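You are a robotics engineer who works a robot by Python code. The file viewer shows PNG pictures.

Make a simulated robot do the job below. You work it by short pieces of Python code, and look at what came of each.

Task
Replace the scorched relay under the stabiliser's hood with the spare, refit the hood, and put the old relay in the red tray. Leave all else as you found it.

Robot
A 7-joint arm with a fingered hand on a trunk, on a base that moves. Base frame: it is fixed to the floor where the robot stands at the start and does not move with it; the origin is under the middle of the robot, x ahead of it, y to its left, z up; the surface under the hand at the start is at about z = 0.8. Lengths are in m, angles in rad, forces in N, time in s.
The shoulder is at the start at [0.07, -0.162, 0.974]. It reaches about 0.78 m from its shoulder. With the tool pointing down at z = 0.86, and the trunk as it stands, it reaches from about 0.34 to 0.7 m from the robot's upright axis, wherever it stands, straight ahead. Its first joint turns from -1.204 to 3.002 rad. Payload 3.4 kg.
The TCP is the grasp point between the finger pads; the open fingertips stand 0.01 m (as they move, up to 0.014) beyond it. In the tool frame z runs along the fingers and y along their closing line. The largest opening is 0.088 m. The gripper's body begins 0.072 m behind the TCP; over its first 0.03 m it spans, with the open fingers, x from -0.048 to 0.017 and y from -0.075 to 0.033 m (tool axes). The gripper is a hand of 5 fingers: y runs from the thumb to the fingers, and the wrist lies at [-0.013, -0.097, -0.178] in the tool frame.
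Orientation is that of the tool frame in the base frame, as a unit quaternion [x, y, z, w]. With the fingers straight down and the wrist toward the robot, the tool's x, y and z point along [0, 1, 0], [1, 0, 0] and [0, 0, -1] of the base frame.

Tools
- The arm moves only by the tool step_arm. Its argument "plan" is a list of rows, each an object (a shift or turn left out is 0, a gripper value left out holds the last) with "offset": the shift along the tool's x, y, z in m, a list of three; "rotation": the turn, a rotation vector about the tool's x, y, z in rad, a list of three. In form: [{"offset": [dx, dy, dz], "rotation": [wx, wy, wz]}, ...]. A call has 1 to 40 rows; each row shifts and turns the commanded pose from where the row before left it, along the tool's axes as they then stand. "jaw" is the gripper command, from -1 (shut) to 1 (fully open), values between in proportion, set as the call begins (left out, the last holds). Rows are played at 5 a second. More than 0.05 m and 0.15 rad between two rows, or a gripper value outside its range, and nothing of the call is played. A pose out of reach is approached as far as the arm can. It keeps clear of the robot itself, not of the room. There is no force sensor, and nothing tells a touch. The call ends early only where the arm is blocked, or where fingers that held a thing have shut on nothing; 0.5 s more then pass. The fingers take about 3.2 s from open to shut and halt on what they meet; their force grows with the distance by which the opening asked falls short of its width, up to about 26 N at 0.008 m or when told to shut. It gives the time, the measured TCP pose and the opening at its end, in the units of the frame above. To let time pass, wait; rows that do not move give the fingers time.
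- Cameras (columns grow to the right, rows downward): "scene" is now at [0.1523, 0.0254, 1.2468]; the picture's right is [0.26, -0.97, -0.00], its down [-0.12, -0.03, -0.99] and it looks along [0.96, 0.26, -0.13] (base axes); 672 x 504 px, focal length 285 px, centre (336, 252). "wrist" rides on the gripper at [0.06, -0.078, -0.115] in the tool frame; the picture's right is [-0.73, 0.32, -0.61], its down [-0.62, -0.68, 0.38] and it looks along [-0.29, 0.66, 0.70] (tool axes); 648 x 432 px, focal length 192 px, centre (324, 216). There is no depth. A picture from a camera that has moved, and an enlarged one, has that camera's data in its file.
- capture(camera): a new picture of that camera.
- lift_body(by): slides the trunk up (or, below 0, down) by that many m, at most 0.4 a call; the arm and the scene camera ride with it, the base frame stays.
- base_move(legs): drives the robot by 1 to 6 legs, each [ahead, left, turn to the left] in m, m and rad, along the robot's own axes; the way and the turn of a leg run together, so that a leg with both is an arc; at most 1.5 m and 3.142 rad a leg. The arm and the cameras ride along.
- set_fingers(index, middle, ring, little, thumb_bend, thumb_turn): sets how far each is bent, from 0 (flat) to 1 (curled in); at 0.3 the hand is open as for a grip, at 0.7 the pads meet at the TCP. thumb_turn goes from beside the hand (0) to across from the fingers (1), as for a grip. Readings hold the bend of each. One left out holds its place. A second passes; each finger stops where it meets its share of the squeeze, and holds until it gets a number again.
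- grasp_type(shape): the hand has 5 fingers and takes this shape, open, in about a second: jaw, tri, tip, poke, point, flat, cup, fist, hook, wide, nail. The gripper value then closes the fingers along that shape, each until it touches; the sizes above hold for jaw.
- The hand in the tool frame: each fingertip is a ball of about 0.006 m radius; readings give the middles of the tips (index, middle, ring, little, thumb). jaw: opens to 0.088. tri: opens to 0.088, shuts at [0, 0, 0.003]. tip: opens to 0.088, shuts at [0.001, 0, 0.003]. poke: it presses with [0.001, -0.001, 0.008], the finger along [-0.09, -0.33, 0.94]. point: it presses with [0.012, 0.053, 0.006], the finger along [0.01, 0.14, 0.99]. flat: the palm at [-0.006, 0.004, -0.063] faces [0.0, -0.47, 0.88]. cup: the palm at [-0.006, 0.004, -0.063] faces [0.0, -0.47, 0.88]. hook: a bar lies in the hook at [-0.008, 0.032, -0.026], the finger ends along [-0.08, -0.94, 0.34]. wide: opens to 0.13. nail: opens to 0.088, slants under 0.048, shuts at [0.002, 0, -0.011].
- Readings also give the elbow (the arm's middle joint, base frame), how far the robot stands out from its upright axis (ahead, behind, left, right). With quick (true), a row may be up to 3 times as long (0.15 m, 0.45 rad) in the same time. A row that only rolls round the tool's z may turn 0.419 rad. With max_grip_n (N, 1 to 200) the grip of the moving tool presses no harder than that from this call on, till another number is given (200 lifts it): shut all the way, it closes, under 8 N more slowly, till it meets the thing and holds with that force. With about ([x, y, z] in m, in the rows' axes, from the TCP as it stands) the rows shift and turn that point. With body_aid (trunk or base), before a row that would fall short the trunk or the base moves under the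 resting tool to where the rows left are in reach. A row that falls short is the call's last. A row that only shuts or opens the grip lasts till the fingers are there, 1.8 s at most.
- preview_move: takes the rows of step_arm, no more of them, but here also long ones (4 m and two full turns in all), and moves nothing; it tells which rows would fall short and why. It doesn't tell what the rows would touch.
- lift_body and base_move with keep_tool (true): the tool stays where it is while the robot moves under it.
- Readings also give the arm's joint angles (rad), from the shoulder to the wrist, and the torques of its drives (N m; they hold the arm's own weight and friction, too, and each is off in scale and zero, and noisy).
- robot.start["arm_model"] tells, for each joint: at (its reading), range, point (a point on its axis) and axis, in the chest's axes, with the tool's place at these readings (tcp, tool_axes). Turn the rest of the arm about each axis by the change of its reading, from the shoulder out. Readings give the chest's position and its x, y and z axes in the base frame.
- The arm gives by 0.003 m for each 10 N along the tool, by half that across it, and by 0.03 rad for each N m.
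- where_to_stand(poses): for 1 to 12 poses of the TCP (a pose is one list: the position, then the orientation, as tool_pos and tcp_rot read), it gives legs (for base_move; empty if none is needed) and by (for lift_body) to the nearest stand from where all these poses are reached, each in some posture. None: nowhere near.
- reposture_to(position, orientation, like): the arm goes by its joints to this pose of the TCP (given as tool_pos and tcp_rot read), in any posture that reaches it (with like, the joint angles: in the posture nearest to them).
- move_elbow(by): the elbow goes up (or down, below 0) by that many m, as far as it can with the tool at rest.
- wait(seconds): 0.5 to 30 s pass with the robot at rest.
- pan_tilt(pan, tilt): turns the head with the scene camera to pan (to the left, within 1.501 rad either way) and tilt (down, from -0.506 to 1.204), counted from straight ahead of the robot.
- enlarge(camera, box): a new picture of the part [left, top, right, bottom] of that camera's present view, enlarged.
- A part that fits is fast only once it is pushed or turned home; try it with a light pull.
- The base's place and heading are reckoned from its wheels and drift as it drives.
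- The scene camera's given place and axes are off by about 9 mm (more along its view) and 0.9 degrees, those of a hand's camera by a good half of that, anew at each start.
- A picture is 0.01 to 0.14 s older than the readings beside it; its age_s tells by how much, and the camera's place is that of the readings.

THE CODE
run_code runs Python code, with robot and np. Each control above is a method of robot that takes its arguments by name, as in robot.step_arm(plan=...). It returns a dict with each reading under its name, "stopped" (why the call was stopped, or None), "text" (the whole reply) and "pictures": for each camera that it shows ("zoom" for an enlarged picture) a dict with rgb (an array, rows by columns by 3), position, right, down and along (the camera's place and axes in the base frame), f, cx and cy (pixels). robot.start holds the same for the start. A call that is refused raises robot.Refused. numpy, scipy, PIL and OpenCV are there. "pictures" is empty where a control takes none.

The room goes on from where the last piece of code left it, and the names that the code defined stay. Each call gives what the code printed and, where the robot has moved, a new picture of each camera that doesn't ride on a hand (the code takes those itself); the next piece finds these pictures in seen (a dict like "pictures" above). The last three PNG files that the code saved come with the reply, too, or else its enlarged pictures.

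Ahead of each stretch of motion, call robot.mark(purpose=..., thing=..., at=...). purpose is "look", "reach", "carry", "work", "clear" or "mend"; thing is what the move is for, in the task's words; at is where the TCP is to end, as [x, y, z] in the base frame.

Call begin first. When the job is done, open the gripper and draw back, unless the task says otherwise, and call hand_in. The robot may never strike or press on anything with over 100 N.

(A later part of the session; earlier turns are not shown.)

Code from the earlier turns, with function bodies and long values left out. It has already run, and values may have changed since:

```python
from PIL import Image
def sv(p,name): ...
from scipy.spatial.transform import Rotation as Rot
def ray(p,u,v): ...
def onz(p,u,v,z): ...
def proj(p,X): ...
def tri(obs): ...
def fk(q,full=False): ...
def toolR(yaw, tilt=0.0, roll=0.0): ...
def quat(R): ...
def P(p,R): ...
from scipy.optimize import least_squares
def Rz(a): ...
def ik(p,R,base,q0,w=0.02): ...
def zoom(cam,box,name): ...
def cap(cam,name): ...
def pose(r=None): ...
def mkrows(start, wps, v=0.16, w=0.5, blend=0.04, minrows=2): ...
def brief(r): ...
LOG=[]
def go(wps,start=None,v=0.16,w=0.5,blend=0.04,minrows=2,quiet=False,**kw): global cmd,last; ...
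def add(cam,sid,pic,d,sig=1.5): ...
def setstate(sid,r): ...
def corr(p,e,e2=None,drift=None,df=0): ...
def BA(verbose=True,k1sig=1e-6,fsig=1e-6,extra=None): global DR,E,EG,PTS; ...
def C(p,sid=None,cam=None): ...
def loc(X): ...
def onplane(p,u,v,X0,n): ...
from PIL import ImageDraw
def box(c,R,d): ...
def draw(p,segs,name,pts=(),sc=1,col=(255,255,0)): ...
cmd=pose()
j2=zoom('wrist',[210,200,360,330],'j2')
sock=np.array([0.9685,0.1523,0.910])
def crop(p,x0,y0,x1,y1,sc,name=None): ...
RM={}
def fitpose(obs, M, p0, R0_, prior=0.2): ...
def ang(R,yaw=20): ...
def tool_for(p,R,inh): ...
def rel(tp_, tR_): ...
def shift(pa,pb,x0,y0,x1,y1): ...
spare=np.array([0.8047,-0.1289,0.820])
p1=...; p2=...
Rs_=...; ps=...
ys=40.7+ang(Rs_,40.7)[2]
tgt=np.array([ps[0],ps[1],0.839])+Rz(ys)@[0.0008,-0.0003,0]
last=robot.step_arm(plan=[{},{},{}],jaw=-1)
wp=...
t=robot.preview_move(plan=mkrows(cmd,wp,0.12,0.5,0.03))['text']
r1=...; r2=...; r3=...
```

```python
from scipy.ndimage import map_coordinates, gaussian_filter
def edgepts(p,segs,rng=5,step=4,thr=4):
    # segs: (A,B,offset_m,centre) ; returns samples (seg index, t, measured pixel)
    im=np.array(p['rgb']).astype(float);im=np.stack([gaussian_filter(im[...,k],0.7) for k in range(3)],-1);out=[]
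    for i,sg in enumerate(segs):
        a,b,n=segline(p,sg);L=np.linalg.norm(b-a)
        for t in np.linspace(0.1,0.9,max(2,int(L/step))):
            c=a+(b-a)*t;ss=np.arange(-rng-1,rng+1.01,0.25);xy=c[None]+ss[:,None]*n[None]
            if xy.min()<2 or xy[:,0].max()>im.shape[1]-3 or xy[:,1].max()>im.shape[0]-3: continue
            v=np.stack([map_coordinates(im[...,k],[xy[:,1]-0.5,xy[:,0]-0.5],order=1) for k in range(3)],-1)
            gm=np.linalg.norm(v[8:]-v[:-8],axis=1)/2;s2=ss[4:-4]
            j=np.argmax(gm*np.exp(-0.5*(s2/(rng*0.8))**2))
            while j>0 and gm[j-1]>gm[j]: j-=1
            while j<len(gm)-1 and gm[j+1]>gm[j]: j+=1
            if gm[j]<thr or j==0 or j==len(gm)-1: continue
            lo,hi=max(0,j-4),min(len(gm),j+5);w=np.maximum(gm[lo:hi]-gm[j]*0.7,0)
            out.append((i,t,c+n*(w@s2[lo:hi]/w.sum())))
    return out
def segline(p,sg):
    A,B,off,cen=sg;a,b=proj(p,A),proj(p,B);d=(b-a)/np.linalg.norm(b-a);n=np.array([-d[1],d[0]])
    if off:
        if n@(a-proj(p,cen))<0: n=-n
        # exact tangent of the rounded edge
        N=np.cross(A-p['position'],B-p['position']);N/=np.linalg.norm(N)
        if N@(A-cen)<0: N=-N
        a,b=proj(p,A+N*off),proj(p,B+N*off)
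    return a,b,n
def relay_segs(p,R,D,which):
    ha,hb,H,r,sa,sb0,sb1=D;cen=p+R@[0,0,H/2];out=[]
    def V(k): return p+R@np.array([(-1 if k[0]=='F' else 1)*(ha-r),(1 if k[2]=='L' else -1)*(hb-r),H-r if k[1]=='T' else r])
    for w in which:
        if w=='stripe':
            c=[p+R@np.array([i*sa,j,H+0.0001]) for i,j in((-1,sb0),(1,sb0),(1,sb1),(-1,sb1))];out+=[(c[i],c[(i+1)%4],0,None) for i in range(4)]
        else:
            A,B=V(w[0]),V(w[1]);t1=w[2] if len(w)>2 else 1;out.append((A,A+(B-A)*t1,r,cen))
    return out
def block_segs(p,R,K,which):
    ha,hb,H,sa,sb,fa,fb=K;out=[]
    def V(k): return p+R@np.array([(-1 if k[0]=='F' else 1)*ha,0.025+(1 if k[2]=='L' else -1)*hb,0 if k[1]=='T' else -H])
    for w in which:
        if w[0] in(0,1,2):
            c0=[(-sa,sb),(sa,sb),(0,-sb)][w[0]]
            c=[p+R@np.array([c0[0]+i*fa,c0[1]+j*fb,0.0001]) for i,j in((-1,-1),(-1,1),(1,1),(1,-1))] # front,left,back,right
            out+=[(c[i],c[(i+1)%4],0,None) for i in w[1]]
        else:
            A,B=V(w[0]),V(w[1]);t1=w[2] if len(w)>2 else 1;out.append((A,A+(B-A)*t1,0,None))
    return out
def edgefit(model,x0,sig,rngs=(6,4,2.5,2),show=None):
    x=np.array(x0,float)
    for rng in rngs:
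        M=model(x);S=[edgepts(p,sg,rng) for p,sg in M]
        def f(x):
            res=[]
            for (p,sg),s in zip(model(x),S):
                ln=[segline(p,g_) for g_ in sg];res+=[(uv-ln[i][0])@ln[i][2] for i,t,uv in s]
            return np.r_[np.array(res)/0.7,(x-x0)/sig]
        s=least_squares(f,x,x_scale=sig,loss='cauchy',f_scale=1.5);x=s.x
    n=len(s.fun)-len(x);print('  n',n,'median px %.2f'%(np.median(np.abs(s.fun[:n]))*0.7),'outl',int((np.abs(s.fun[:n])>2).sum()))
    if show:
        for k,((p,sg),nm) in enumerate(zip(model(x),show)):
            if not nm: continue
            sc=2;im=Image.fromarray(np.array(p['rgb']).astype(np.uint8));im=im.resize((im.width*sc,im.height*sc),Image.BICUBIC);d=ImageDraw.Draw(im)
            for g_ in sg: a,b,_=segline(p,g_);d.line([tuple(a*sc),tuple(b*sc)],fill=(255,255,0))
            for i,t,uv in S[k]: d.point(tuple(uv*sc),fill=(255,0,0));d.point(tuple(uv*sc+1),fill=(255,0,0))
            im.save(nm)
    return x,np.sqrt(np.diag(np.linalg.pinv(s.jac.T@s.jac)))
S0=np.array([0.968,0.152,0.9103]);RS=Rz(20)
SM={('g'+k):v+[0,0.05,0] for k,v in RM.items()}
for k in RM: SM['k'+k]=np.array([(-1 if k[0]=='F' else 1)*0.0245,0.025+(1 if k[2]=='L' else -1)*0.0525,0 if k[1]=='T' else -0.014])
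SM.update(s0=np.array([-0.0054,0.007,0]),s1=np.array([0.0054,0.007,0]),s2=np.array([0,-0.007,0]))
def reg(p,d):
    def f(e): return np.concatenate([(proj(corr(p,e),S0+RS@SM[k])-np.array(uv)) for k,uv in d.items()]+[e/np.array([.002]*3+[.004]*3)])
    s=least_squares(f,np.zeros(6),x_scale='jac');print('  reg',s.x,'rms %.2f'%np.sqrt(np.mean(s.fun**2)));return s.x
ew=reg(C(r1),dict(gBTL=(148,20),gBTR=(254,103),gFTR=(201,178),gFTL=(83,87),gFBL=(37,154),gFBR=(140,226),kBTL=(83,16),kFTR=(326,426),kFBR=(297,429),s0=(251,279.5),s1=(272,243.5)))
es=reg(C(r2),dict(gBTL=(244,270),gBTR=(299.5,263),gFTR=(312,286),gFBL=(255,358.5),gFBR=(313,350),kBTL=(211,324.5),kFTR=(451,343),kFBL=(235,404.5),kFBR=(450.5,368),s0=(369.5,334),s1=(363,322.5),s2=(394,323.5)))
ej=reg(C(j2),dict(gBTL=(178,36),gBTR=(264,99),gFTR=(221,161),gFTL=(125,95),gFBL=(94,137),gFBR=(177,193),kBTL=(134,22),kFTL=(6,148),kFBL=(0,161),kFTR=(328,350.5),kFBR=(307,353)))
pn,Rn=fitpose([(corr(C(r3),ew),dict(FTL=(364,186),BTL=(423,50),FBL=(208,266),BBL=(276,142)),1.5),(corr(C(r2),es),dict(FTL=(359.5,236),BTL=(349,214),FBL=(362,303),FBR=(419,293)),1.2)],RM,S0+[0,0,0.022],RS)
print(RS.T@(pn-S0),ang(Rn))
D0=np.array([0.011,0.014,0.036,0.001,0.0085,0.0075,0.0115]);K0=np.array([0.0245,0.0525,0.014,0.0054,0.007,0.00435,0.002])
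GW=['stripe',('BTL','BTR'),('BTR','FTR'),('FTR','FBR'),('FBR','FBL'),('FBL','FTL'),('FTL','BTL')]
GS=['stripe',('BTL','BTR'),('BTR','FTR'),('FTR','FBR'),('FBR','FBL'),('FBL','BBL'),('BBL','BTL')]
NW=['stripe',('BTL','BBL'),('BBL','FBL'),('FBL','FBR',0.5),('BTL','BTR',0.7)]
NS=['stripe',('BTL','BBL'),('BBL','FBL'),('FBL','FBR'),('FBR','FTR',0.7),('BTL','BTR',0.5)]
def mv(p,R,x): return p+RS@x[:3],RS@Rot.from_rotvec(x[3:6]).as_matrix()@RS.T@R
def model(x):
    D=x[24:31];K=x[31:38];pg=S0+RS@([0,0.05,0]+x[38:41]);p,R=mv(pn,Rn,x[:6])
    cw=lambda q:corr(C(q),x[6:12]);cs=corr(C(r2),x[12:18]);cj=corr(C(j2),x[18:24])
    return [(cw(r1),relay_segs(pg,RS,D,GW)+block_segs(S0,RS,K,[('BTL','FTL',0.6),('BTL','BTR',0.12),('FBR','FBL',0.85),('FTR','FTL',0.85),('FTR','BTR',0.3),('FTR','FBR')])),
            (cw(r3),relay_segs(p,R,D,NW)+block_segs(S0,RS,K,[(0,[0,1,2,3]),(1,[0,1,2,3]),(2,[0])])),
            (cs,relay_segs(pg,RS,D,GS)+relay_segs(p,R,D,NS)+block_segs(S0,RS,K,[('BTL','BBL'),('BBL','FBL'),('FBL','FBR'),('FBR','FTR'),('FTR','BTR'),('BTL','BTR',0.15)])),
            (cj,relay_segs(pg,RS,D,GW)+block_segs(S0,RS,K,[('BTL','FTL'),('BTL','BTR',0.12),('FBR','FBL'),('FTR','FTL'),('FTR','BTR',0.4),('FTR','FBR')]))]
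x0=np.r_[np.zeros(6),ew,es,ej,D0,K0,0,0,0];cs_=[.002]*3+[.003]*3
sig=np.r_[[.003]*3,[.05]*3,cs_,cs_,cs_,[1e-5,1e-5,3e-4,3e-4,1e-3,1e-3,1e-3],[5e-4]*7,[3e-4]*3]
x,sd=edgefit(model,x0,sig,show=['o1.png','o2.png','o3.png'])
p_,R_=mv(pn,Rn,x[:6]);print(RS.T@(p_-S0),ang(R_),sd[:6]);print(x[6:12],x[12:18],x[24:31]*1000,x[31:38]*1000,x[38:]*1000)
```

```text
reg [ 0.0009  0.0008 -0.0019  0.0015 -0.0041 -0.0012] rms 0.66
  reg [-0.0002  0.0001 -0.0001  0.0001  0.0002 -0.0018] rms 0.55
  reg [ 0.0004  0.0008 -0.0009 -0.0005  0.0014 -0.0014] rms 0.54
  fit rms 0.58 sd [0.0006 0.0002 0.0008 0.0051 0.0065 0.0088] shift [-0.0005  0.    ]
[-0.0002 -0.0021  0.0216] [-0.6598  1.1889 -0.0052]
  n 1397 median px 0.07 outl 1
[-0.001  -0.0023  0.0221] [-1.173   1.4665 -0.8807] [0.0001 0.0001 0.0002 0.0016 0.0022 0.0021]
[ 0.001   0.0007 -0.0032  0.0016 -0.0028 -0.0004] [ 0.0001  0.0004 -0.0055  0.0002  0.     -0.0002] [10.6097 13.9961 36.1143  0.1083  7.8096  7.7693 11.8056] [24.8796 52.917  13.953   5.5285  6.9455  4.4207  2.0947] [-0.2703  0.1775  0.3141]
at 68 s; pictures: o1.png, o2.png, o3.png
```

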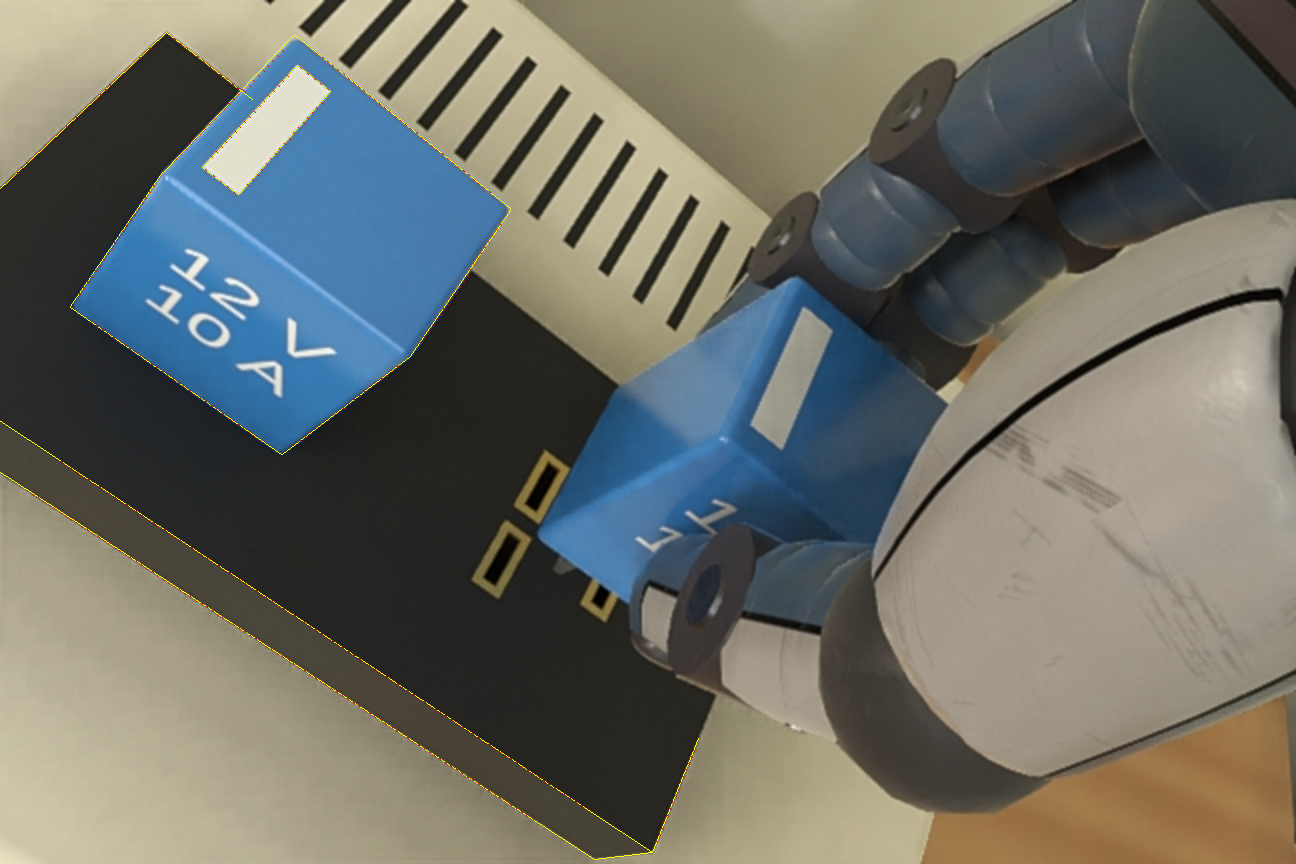

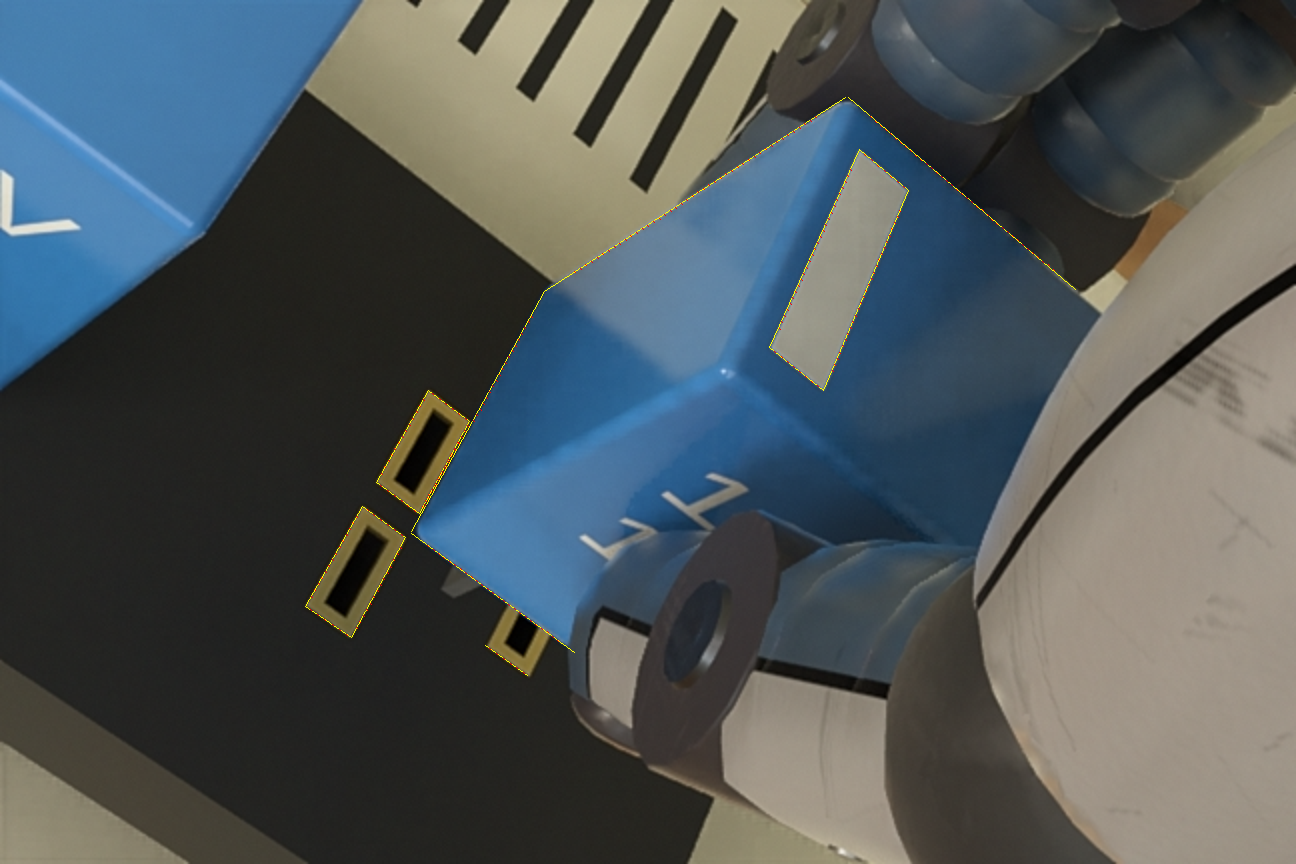

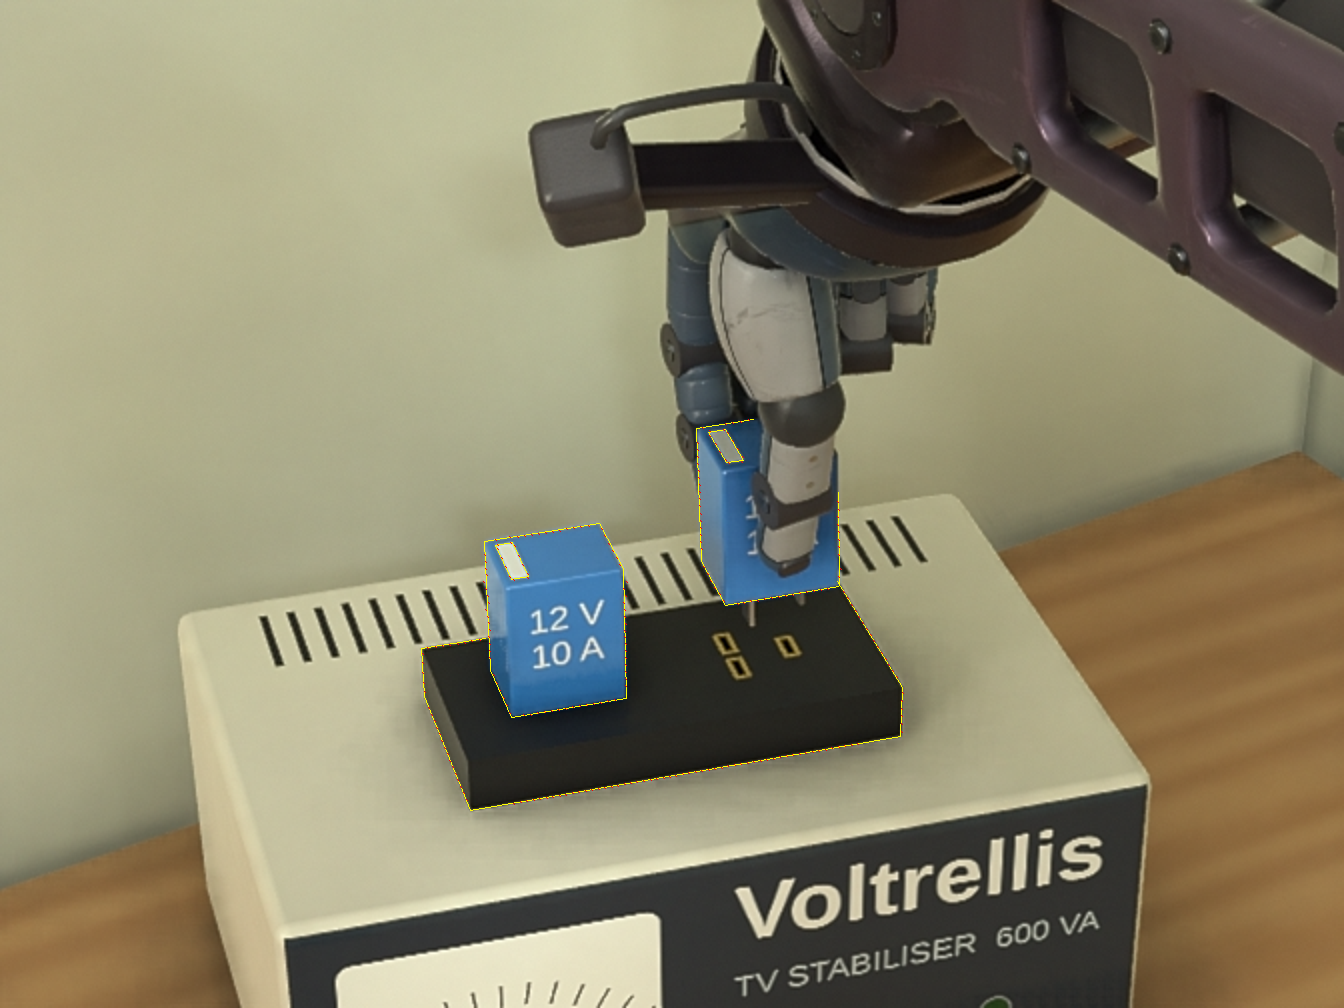

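```python
DD=x[24:31].copy();KK=x[31:38].copy();GO=x[38:41].copy()
def measure(wa,wb,sc,pn,Rn,ew,es,show=None,slots=[(0,[0,1]),(1,[1])],rngs=(7,5,3,2),D=None):
    D=DD if D is None else D
    def model(x):
        pg=S0+RS@([0,0.05,0]+GO);p,R=mv(pn,Rn,x[:6]);cw=lambda q:corr(C(q),x[6:12]);cs=corr(C(sc),x[12:18])
        return [(cw(wa),relay_segs(pg,RS,D,GW)+block_segs(S0,RS,KK,[('BTL','FTL',0.6),('FBR','FBL',0.85),('FTR','FTL',0.85),('FTR','BTR',0.25),('FTR','FBR')])),
            (cw(wb),relay_segs(p,R,D,NW)+block_segs(S0,RS,KK,slots)),
            (cs,relay_segs(pg,RS,D,GS)+relay_segs(p,R,D,NS)+block_segs(S0,RS,KK,[('BTL','BBL'),('BBL','FBL'),('FBL','FBR'),('FBR','FTR'),('FTR','BTR'),('BTL','BTR',0.15)]))]
    x,sd=edgefit(model,np.r_[np.zeros(6),ew,es],np.r_[[.003]*3,[.05]*3,cs_,cs_],rngs=rngs,show=show)
    p,R=mv(pn,Rn,x[:6]);print('  spare in socket frame mm',RS.T@(p-S0)*1000,'deg',ang(R),'pin tips',RS.T@(p+R@[0,0,-0.008]-S0)*1000,'cam',x[6:12])
    return p,R,x[6:12],x[12:18]
pn,Rn,ew,es=measure(r1,r3,r2,p_,R_,x[6:12],x[12:18],rngs=(3,2))
_=measure(r1,r3,r2,p_,R_,x[6:12],x[12:18],rngs=(3,2),D=np.array([0.011,0.0142,0.0362,0.0008,0.0078,0.0078,0.0118]))
def camT(p): return np.array(p['position']),np.array([p['right'],p['down'],p['along']]).T
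o,Rc=camT(corr(C(r3),ew));incam=(Rc.T@(pn-o),Rc.T@Rn)
def moveobj(pn,Rn,pt_,Rt_):
    dR=Rt_@Rn.T; return pt_+dR@(cmd[0]-pn),dR@cmd[1]
tg=moveobj(pn,Rn,S0+[0,0,0.0105],RS);print(tg)
go([tg],v=0.015,w=0.1)
t1=zoom('wrist',[215,185,395,305],'t1')
t2=zoom('scene',[277,185,389,269],'t2')
t3=zoom('wrist',[255,215,363,287],'t3')
```

```text
n 918 median px 0.08 outl 1
  spare in socket frame mm [-0.9607 -2.2768 22.1419] deg [-1.1712  1.4519 -0.8809] pin tips [-1.1647 -2.4387 14.1461] cam [ 0.001   0.0007 -0.0032  0.0018 -0.0026 -0.0004]
  n 898 median px 0.19 outl 16
  spare in socket frame mm [-0.7367 -2.4386 21.9147] deg [-1.1792  1.3373 -1.2844] pin tips [-0.9252 -2.6011 13.9186] cam [ 0.0012  0.0006 -0.0033  0.0015 -0.0034 -0.0007]
(array([0.9683, 0.1543, 0.9384]), array([[-0.3566,  0.9341,  0.0166],
       [ 0.934 ,  0.3561,  0.028 ],
       [ 0.0202,  0.0255, -0.9995]]))
t 69.8 stopped None p [0.9682 0.1534 0.9387] yaw 20.6 z [ 0.0188  0.0307 -0.9993] w 0.0146 
 bend [0.62, 0.63, 1.0, 1.0, 0.63, 1.0] q [1.58, 1.391, -1.672, 0.906, 1.468, -0.838, 0.291] tq [6.25, -0.44, 4.03, -0.02, -0.04, 0.62, -0.01] 
 tips [[0.0065, 0.0148, 0.0027], [-0.0078, 0.0146, 0.0032], [-0.0218, -0.003, -0.0549], [-0.0304, -0.0053, -0.0588], [0.0005, -0.0135, 0.0022]] elbow [0.6419, -0.0162, 1.1309] chest [0.168, 0.0722, 1.1332]
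 err [-0.0001 -0.0009  0.0003] [ 0.0028 -0.0021 -0.0046]
at 70 s; pictures: scene, t1.png, t2.png, t3.png
```

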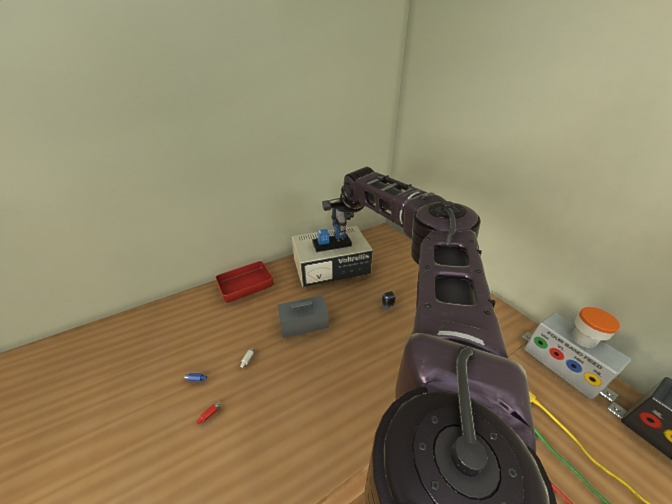

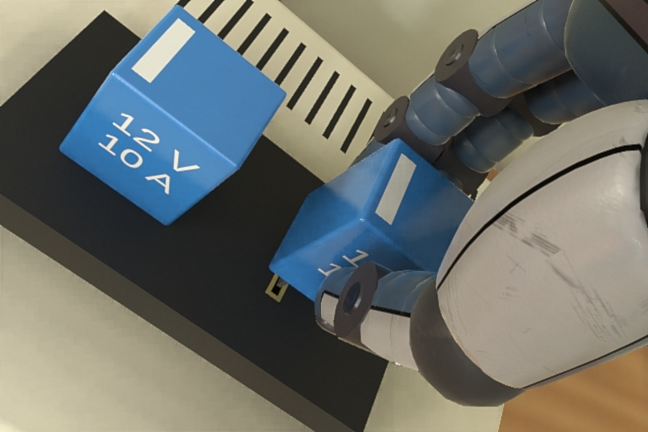

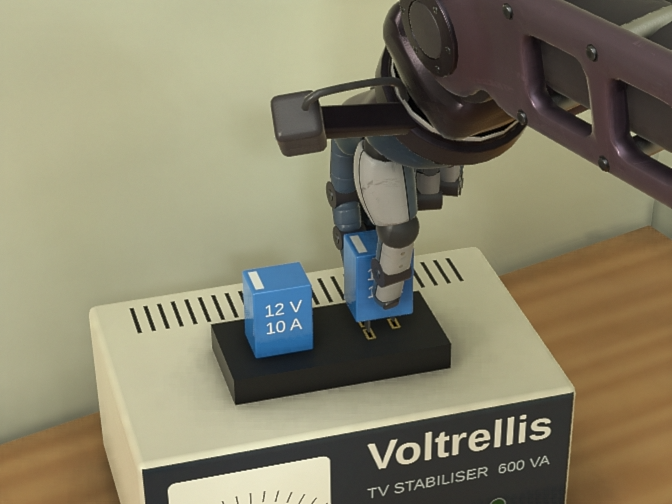

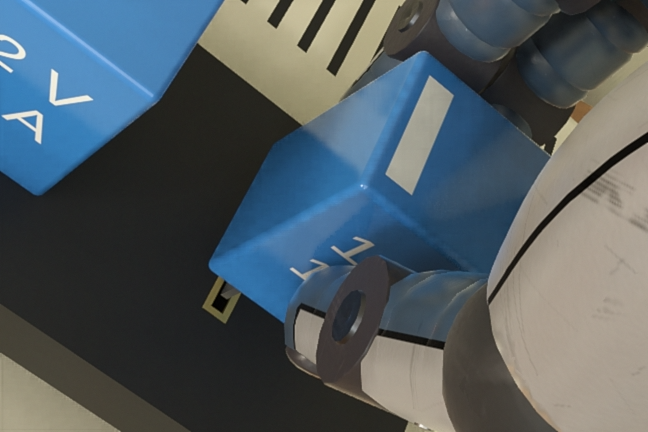

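```python
def track(wa,wb,sc,show=None,slots=[(0,[0])]):
    global pn,Rn,ew,es,incam
    def model(x):
        return [(corr(C(wa),x),relay_segs(S0+RS@([0,0.05,0]+GO),RS,DD,GW)+block_segs(S0,RS,KK,[('BTL','FTL',0.6),('FBR','FBL',0.85),('FTR','BTR',0.25)]))]
    ew,_=edgefit(model,ew,np.array(cs_),rngs=(12,8,4))
    o,Rc=camT(corr(C(wb),ew))
    pn,Rn,ew,es=measure(wa,wb,sc,o+Rc@incam[0],Rc@incam[1],ew,es,show=show,slots=slots)
    o,Rc=camT(corr(C(wb),ew));incam=(Rc.T@(pn-o),Rc.T@Rn)
track(t1,t3,t2)
_=crop(t2,320,280,430,360,8,'o1.png');_=crop(t3,170,230,310,340,6,'o2.png')
```

```text
n 340 median px 0.11 outl 0
  n 911 median px 0.09 outl 3
  spare in socket frame mm [ 0.1274  0.6705 11.1646] deg [-0.1349 -0.2484 -0.0524] pin tips [0.1614 0.652  3.1652] cam [ 0.0009 -0.0004 -0.0006  0.0008 -0.004  -0.0007]
at 70 s; pictures: o1.png, o2.png
```

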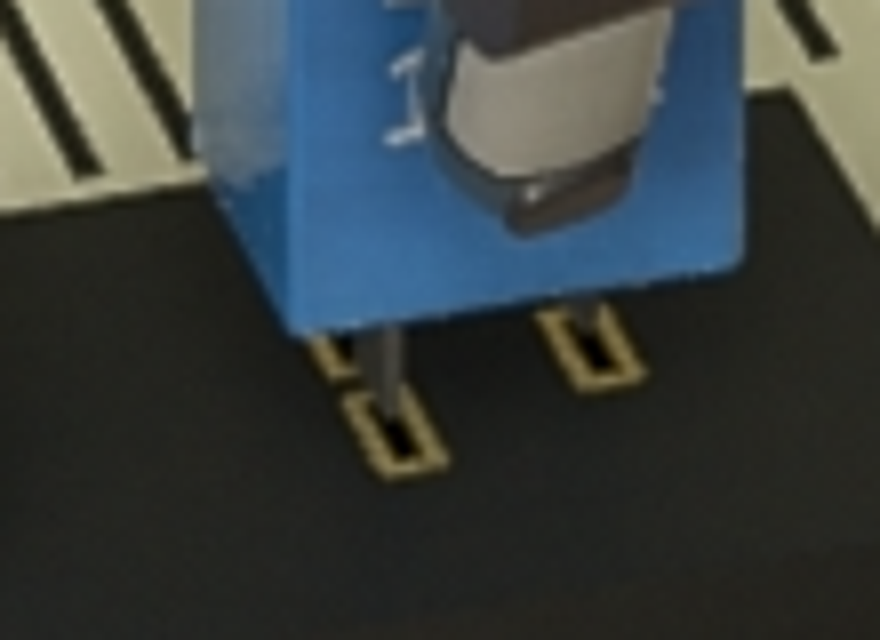

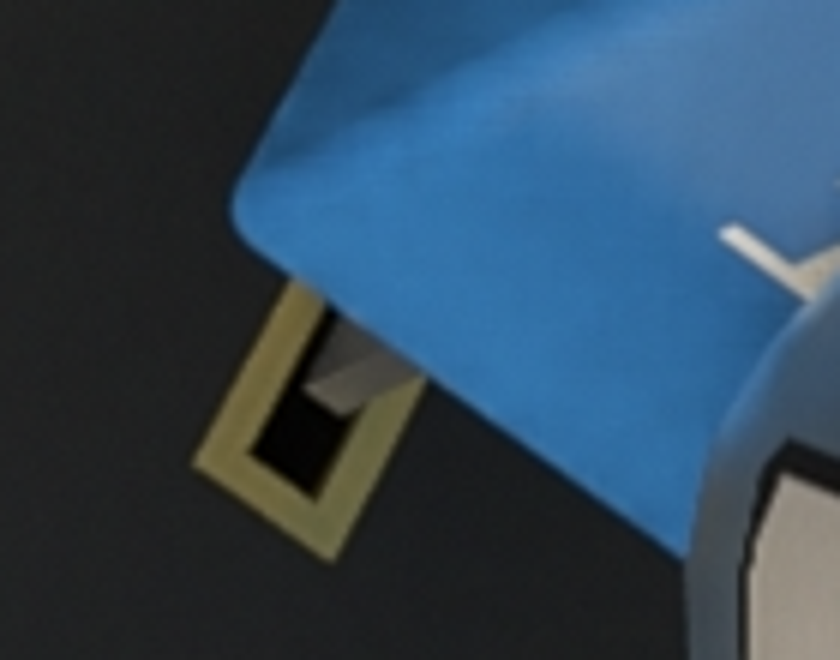

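```python
def nudge(a,b,z,**kw): return go([(cmd[0]+RS@np.array([a,b,z])/1000,cmd[1])],**kw)
def look(tag,**kw):
    global A1,A2,A3
    A1=zoom('wrist',[215,185,395,305],tag+'1');A2=zoom('scene',[277,185,389,269],tag+'2');A3=zoom('wrist',[255,215,363,287],tag+'3')
    track(A1,A3,A2,**kw)
nudge(-0.2,-0.75,-2.0,v=0.006)
look('u')
_=crop(A2,320,280,430,360,8,'o1.png');_=crop(A3,170,230,310,340,6,'o2.png')
```

```text
t 70.6 stopped None p [0.9682 0.1529 0.9364] yaw 20.6 z [ 0.0188  0.0307 -0.9993] w 0.0146 
 bend [0.62, 0.63, 1.0, 1.0, 0.63, 1.0] q [1.574, 1.391, -1.672, 0.902, 1.473, -0.833, 0.288] tq [6.23, -0.23, 3.86, -0.13, -0.07, 0.65, -0.06] 
 tips [[0.0065, 0.0148, 0.0027], [-0.0078, 0.0146, 0.0032], [-0.0218, -0.003, -0.0549], [-0.0304, -0.0053, -0.0588], [0.0005, -0.0135, 0.0022]] elbow [0.6426, -0.0145, 1.1314] chest [0.168, 0.0722, 1.1332]
 err [-0.0002 -0.0006 -0.    ] [ 0.0028 -0.0021 -0.0046]
  n 342 median px 0.11 outl 0
  n 913 median px 0.09 outl 1
  spare in socket frame mm [ 0.1028 -0.1831  9.3253] deg [-0.1154 -0.2342 -0.0356] pin tips [ 0.1342 -0.1985  1.3269] cam [ 0.0003 -0.     -0.0023  0.0028 -0.0012  0.0008]
at 71 s; pictures: scene, u3.png, o1.png, o2.png
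```

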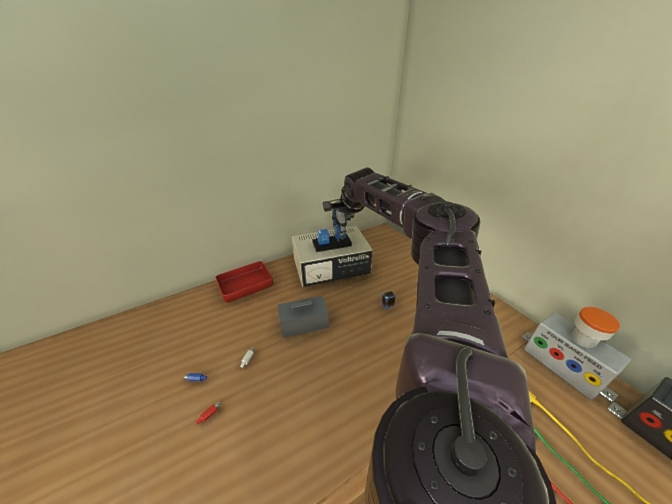

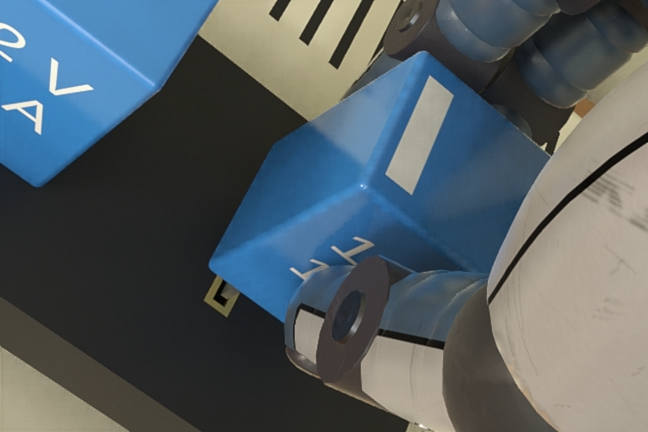

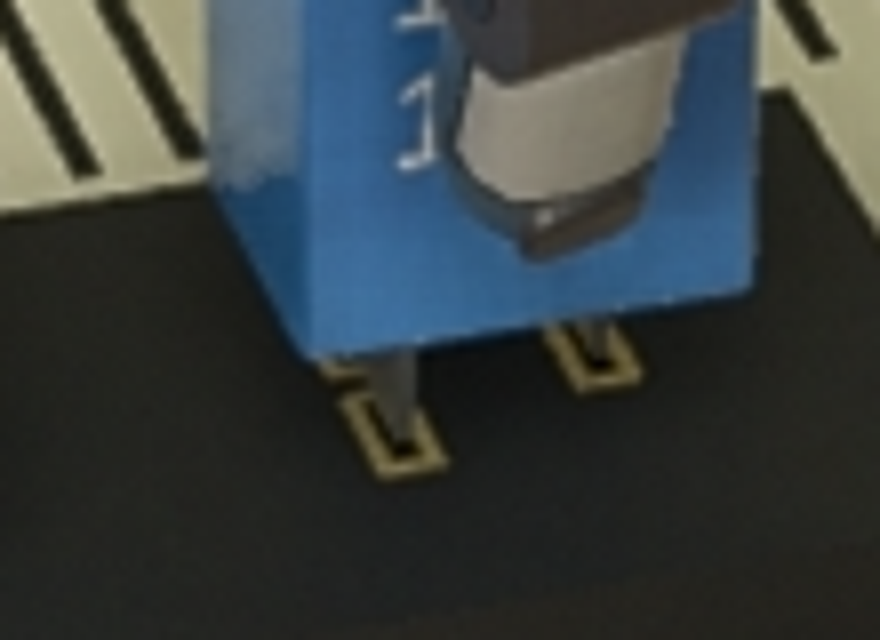

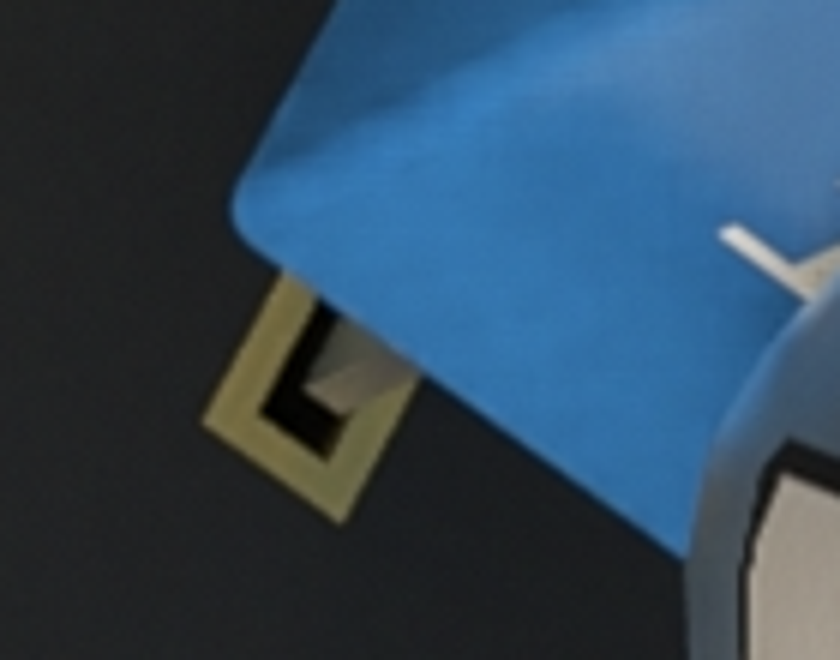

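```python
def Jt(r):
    q=np.array(r['joint angles']);t,M,Pp,A=fk(q,True);Rb=np.array(r['chest axes']).T
    return np.array([np.cross(A[i],t-Pp[i]) for i in range(7)])@Rb.T
free=np.mean([LOG[-1][1]['joint torques'],LOG[-2][1]['joint torques']],0)
def force(r=None):
    r=r or last;w=1/np.array([.3,.3,.25,.25,.15,.15,.15])
    return np.linalg.lstsq(Jt(r)*w[:,None],(np.array(r['joint torques'])-free)*w,rcond=None)[0]
robot.mark(purpose='work',thing='spare relay',at=[0.9684,0.1535,0.923])
nudge(0,0.1,-8.0,v=0.008)
print('force by hand (a,b,z)',RS.T@force())
look('v',slots=[])
_=crop(A2,300,240,460,380,6,'o1.png')
```

```text
t 72.5 stopped None p [0.969  0.1523 0.9317] yaw 20.6 z [ 0.0211  0.034  -0.9992] w 0.0151 
 bend [0.63, 0.63, 1.0, 1.0, 0.62, 1.0] q [1.578, 1.384, -1.705, 0.887, 1.499, -0.806, 0.281] tq [3.98, -1.58, 1.71, -0.18, 0.03, -0.01, -0.06] 
 tips [[0.0065, 0.0136, 0.004], [-0.0079, 0.0146, 0.0031], [-0.0218, -0.003, -0.0549], [-0.0304, -0.0053, -0.0588], [0.0005, -0.0135, 0.0022]] elbow [0.642, -0.0145, 1.1314] chest [0.1675, 0.0716, 1.1331]
 err [ 0.0007 -0.0013  0.0033] [ 0.0061 -0.0044 -0.0046]
force by hand (a,b,z) [ 2.0879  0.7771 -8.0485]
  n 332 median px 0.13 outl 0
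  n 900 median px 0.10 outl 4
  spare in socket frame mm [ 0.0639 -0.4315  5.8435] deg [ 1.1313 -0.7423 -0.0644] pin tips [ 0.166  -0.2728 -2.153 ] cam [ 0.0015  0.0002 -0.0023  0.0021 -0.0027 -0.0012]
at 73 s; pictures: scene, v2.png, v3.png, o1.png
```

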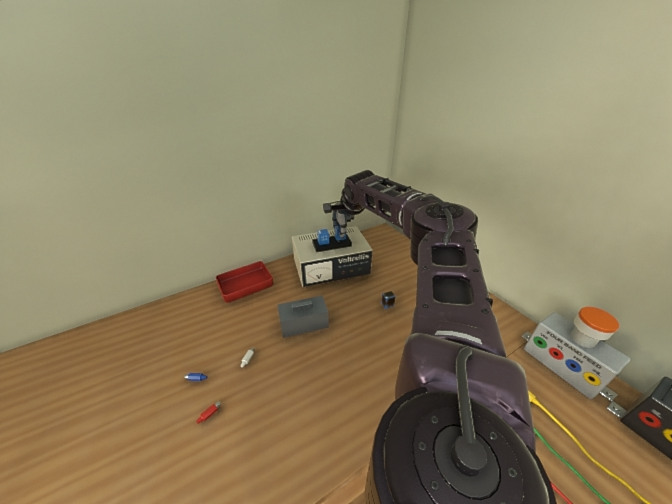

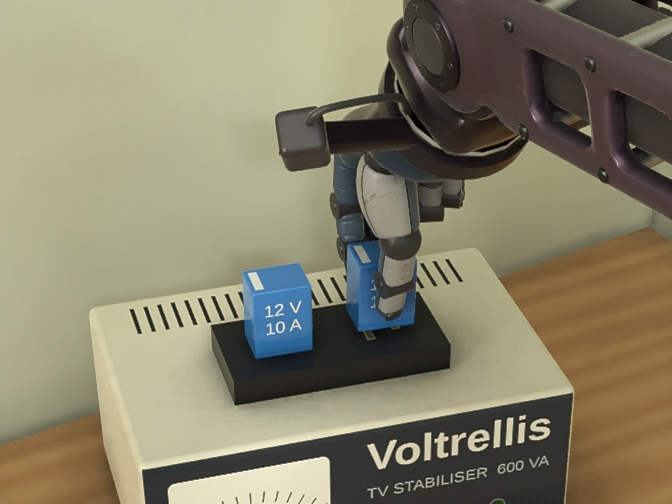

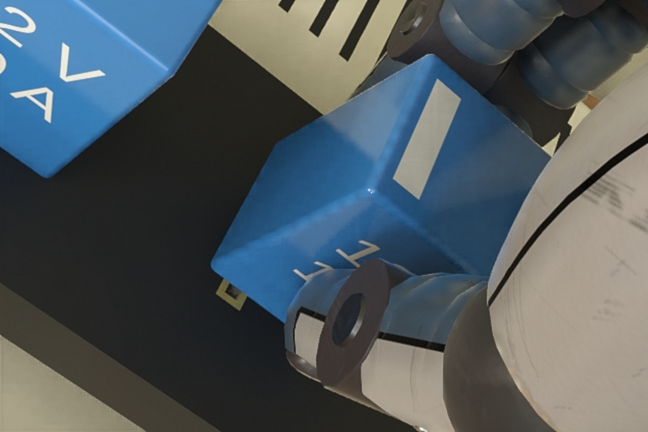

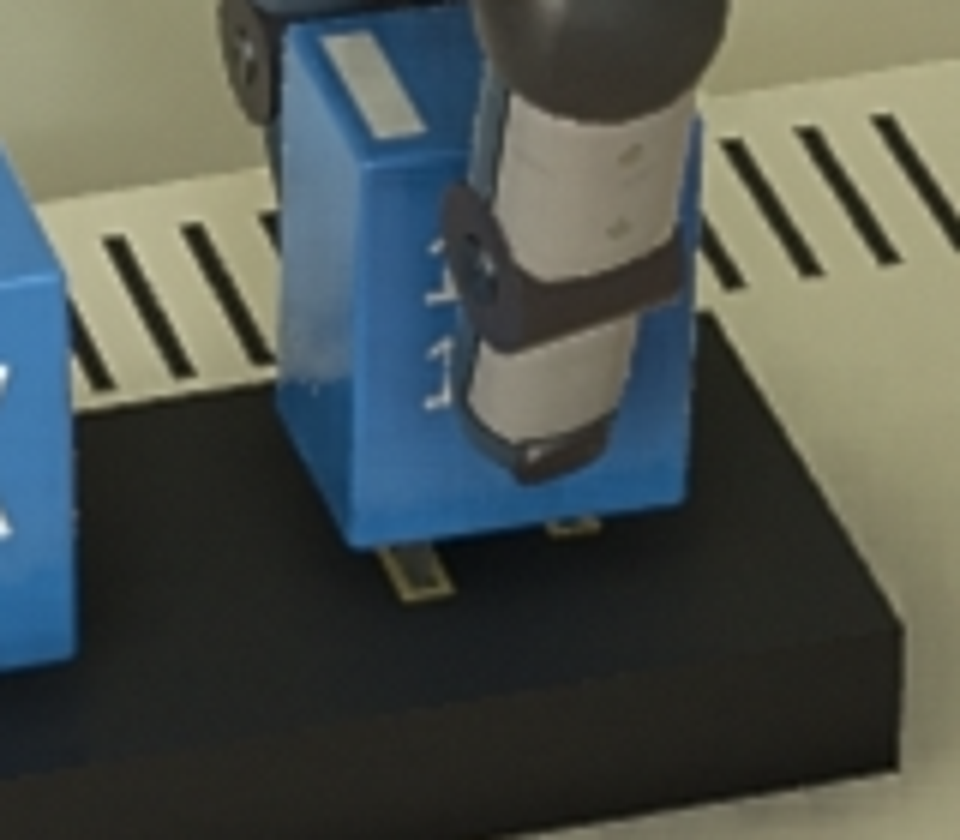

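```python
nudge(0,0.6,-7.0,v=0.008)
print('force by hand (a,b,z)',RS.T@force())
look('x',slots=[])
_=crop(A2,300,240,460,380,6,'o1.png')
```

```text
t 74.1 stopped None p [0.9681 0.1538 0.9267] yaw 20.5 z [ 0.0223  0.0356 -0.9991] w 0.0152 
 bend [0.63, 0.64, 1.0, 1.0, 0.62, 1.0] q [1.559, 1.381, -1.707, 0.885, 1.506, -0.789, 0.286] tq [2.45, -0.9, 0.88, -0.04, 0.2, -0.41, -0.12] 
 tips [[0.0054, 0.0136, 0.0024], [-0.0082, 0.0149, 0.0016], [-0.0218, -0.003, -0.0549], [-0.0304, -0.0053, -0.0588], [-0.0008, -0.0138, 0.0013]] elbow [0.6429, -0.0119, 1.1287] chest [0.1646, 0.0723, 1.1344]
 err [-0.     -0.0004  0.0053] [ 0.0078 -0.0055 -0.0063]
force by hand (a,b,z) [  0.6145   0.312  -10.5761]
  n 313 median px 0.13 outl 7
  n 882 median px 0.09 outl 2
  spare in socket frame mm [-0.28   -0.2494  0.8254] deg [ 0.3304 -1.5103  0.0419] pin tips [-0.0706 -0.2024 -7.1709] cam [ 0.0013  0.0006 -0.0003  0.0015 -0.0011 -0.0004]
at 74 s; pictures: scene, x2.png, x3.png, o1.png
```

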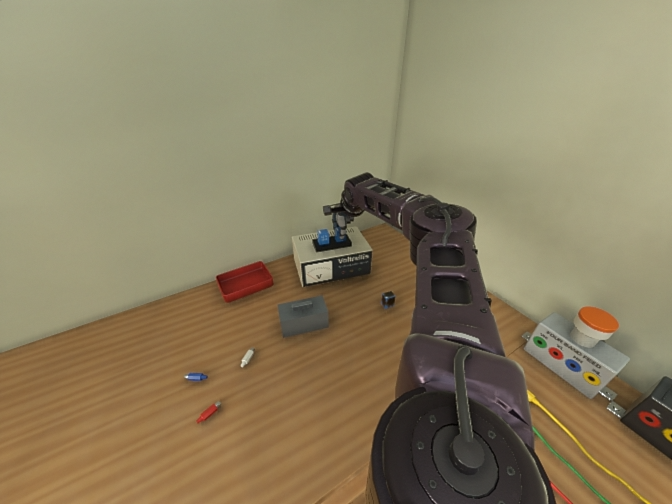

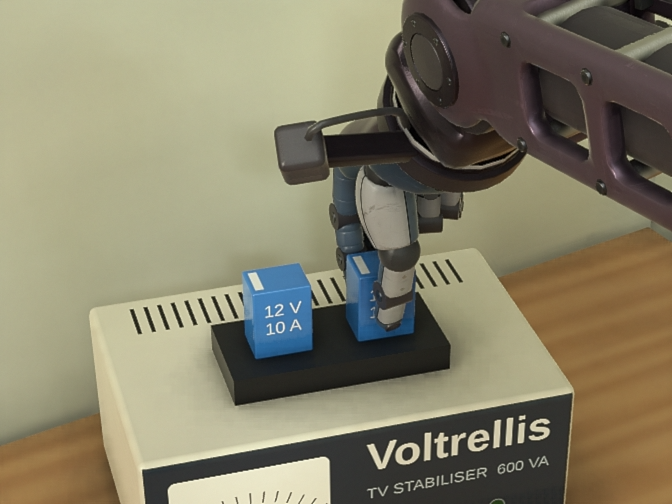

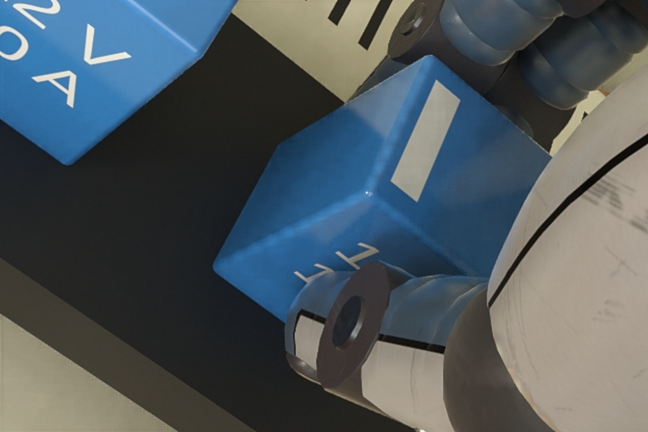

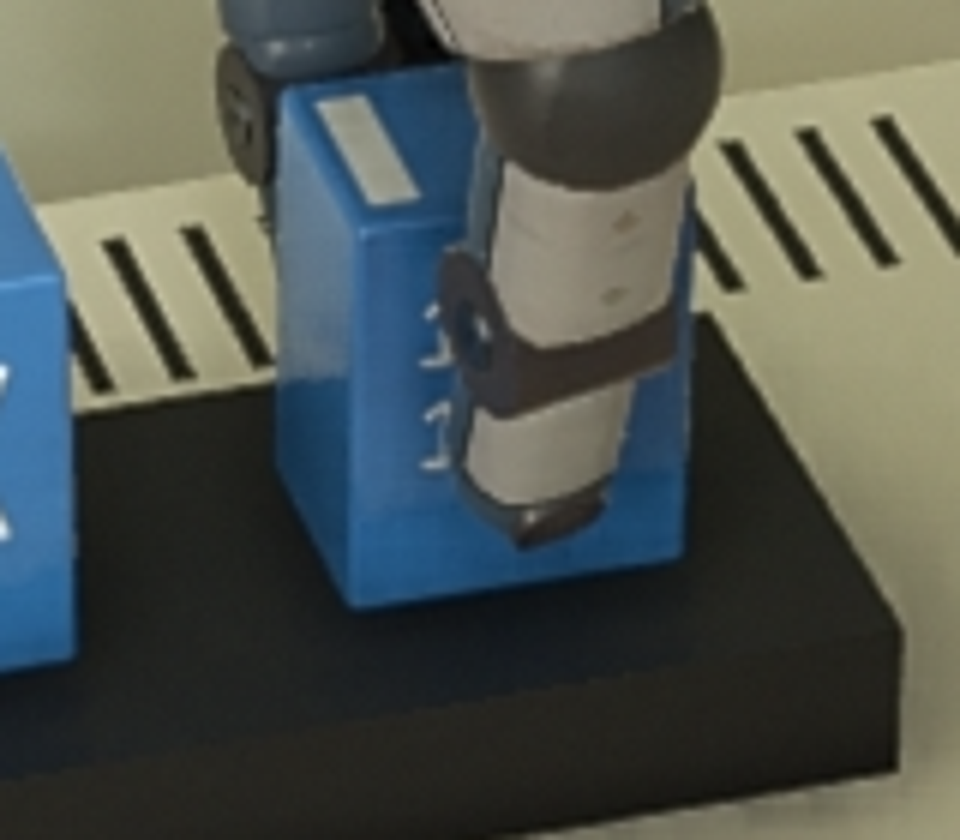

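```python
nudge(0.9,0.3,-4.0,v=0.008)
print('force by hand (a,b,z)',RS.T@force())
look('y',slots=[])
_=crop(A2,300,240,460,380,6,'o1.png')
```

```text
t 75.2 stopped None p [0.9682 0.1539 0.9256] yaw 20.7 z [ 0.0233  0.0373 -0.999 ] w 0.0153 
 bend [0.63, 0.64, 1.0, 1.0, 0.62, 1.0] q [1.55, 1.372, -1.705, 0.867, 1.522, -0.782, 0.272] tq [0.82, -1.45, -0.01, -0.01, 0.22, -0.83, -0.15] 
 tips [[0.0054, 0.0136, 0.0024], [-0.0082, 0.0149, 0.0016], [-0.0218, -0.003, -0.0549], [-0.0304, -0.0053, -0.0588], [-0.0008, -0.0138, 0.0013]] elbow [0.6426, -0.0061, 1.1261] chest [0.1641, 0.0717, 1.1347]
 err [-0.0007 -0.0009  0.0082] [ 0.0094 -0.0067 -0.0018]
force by hand (a,b,z) [  1.2163   0.6109 -14.8086]
  n 314 median px 0.13 outl 7
  n 884 median px 0.10 outl 3
  spare in socket frame mm [-0.1556 -0.201   0.1865] deg [-0.4387 -0.2973  0.0668] pin tips [-0.1152 -0.2615 -7.8136] cam [ 0.0021  0.0006 -0.002   0.0008 -0.0028 -0.0005]
at 75 s; pictures: scene, y2.png, y3.png, o1.png
```

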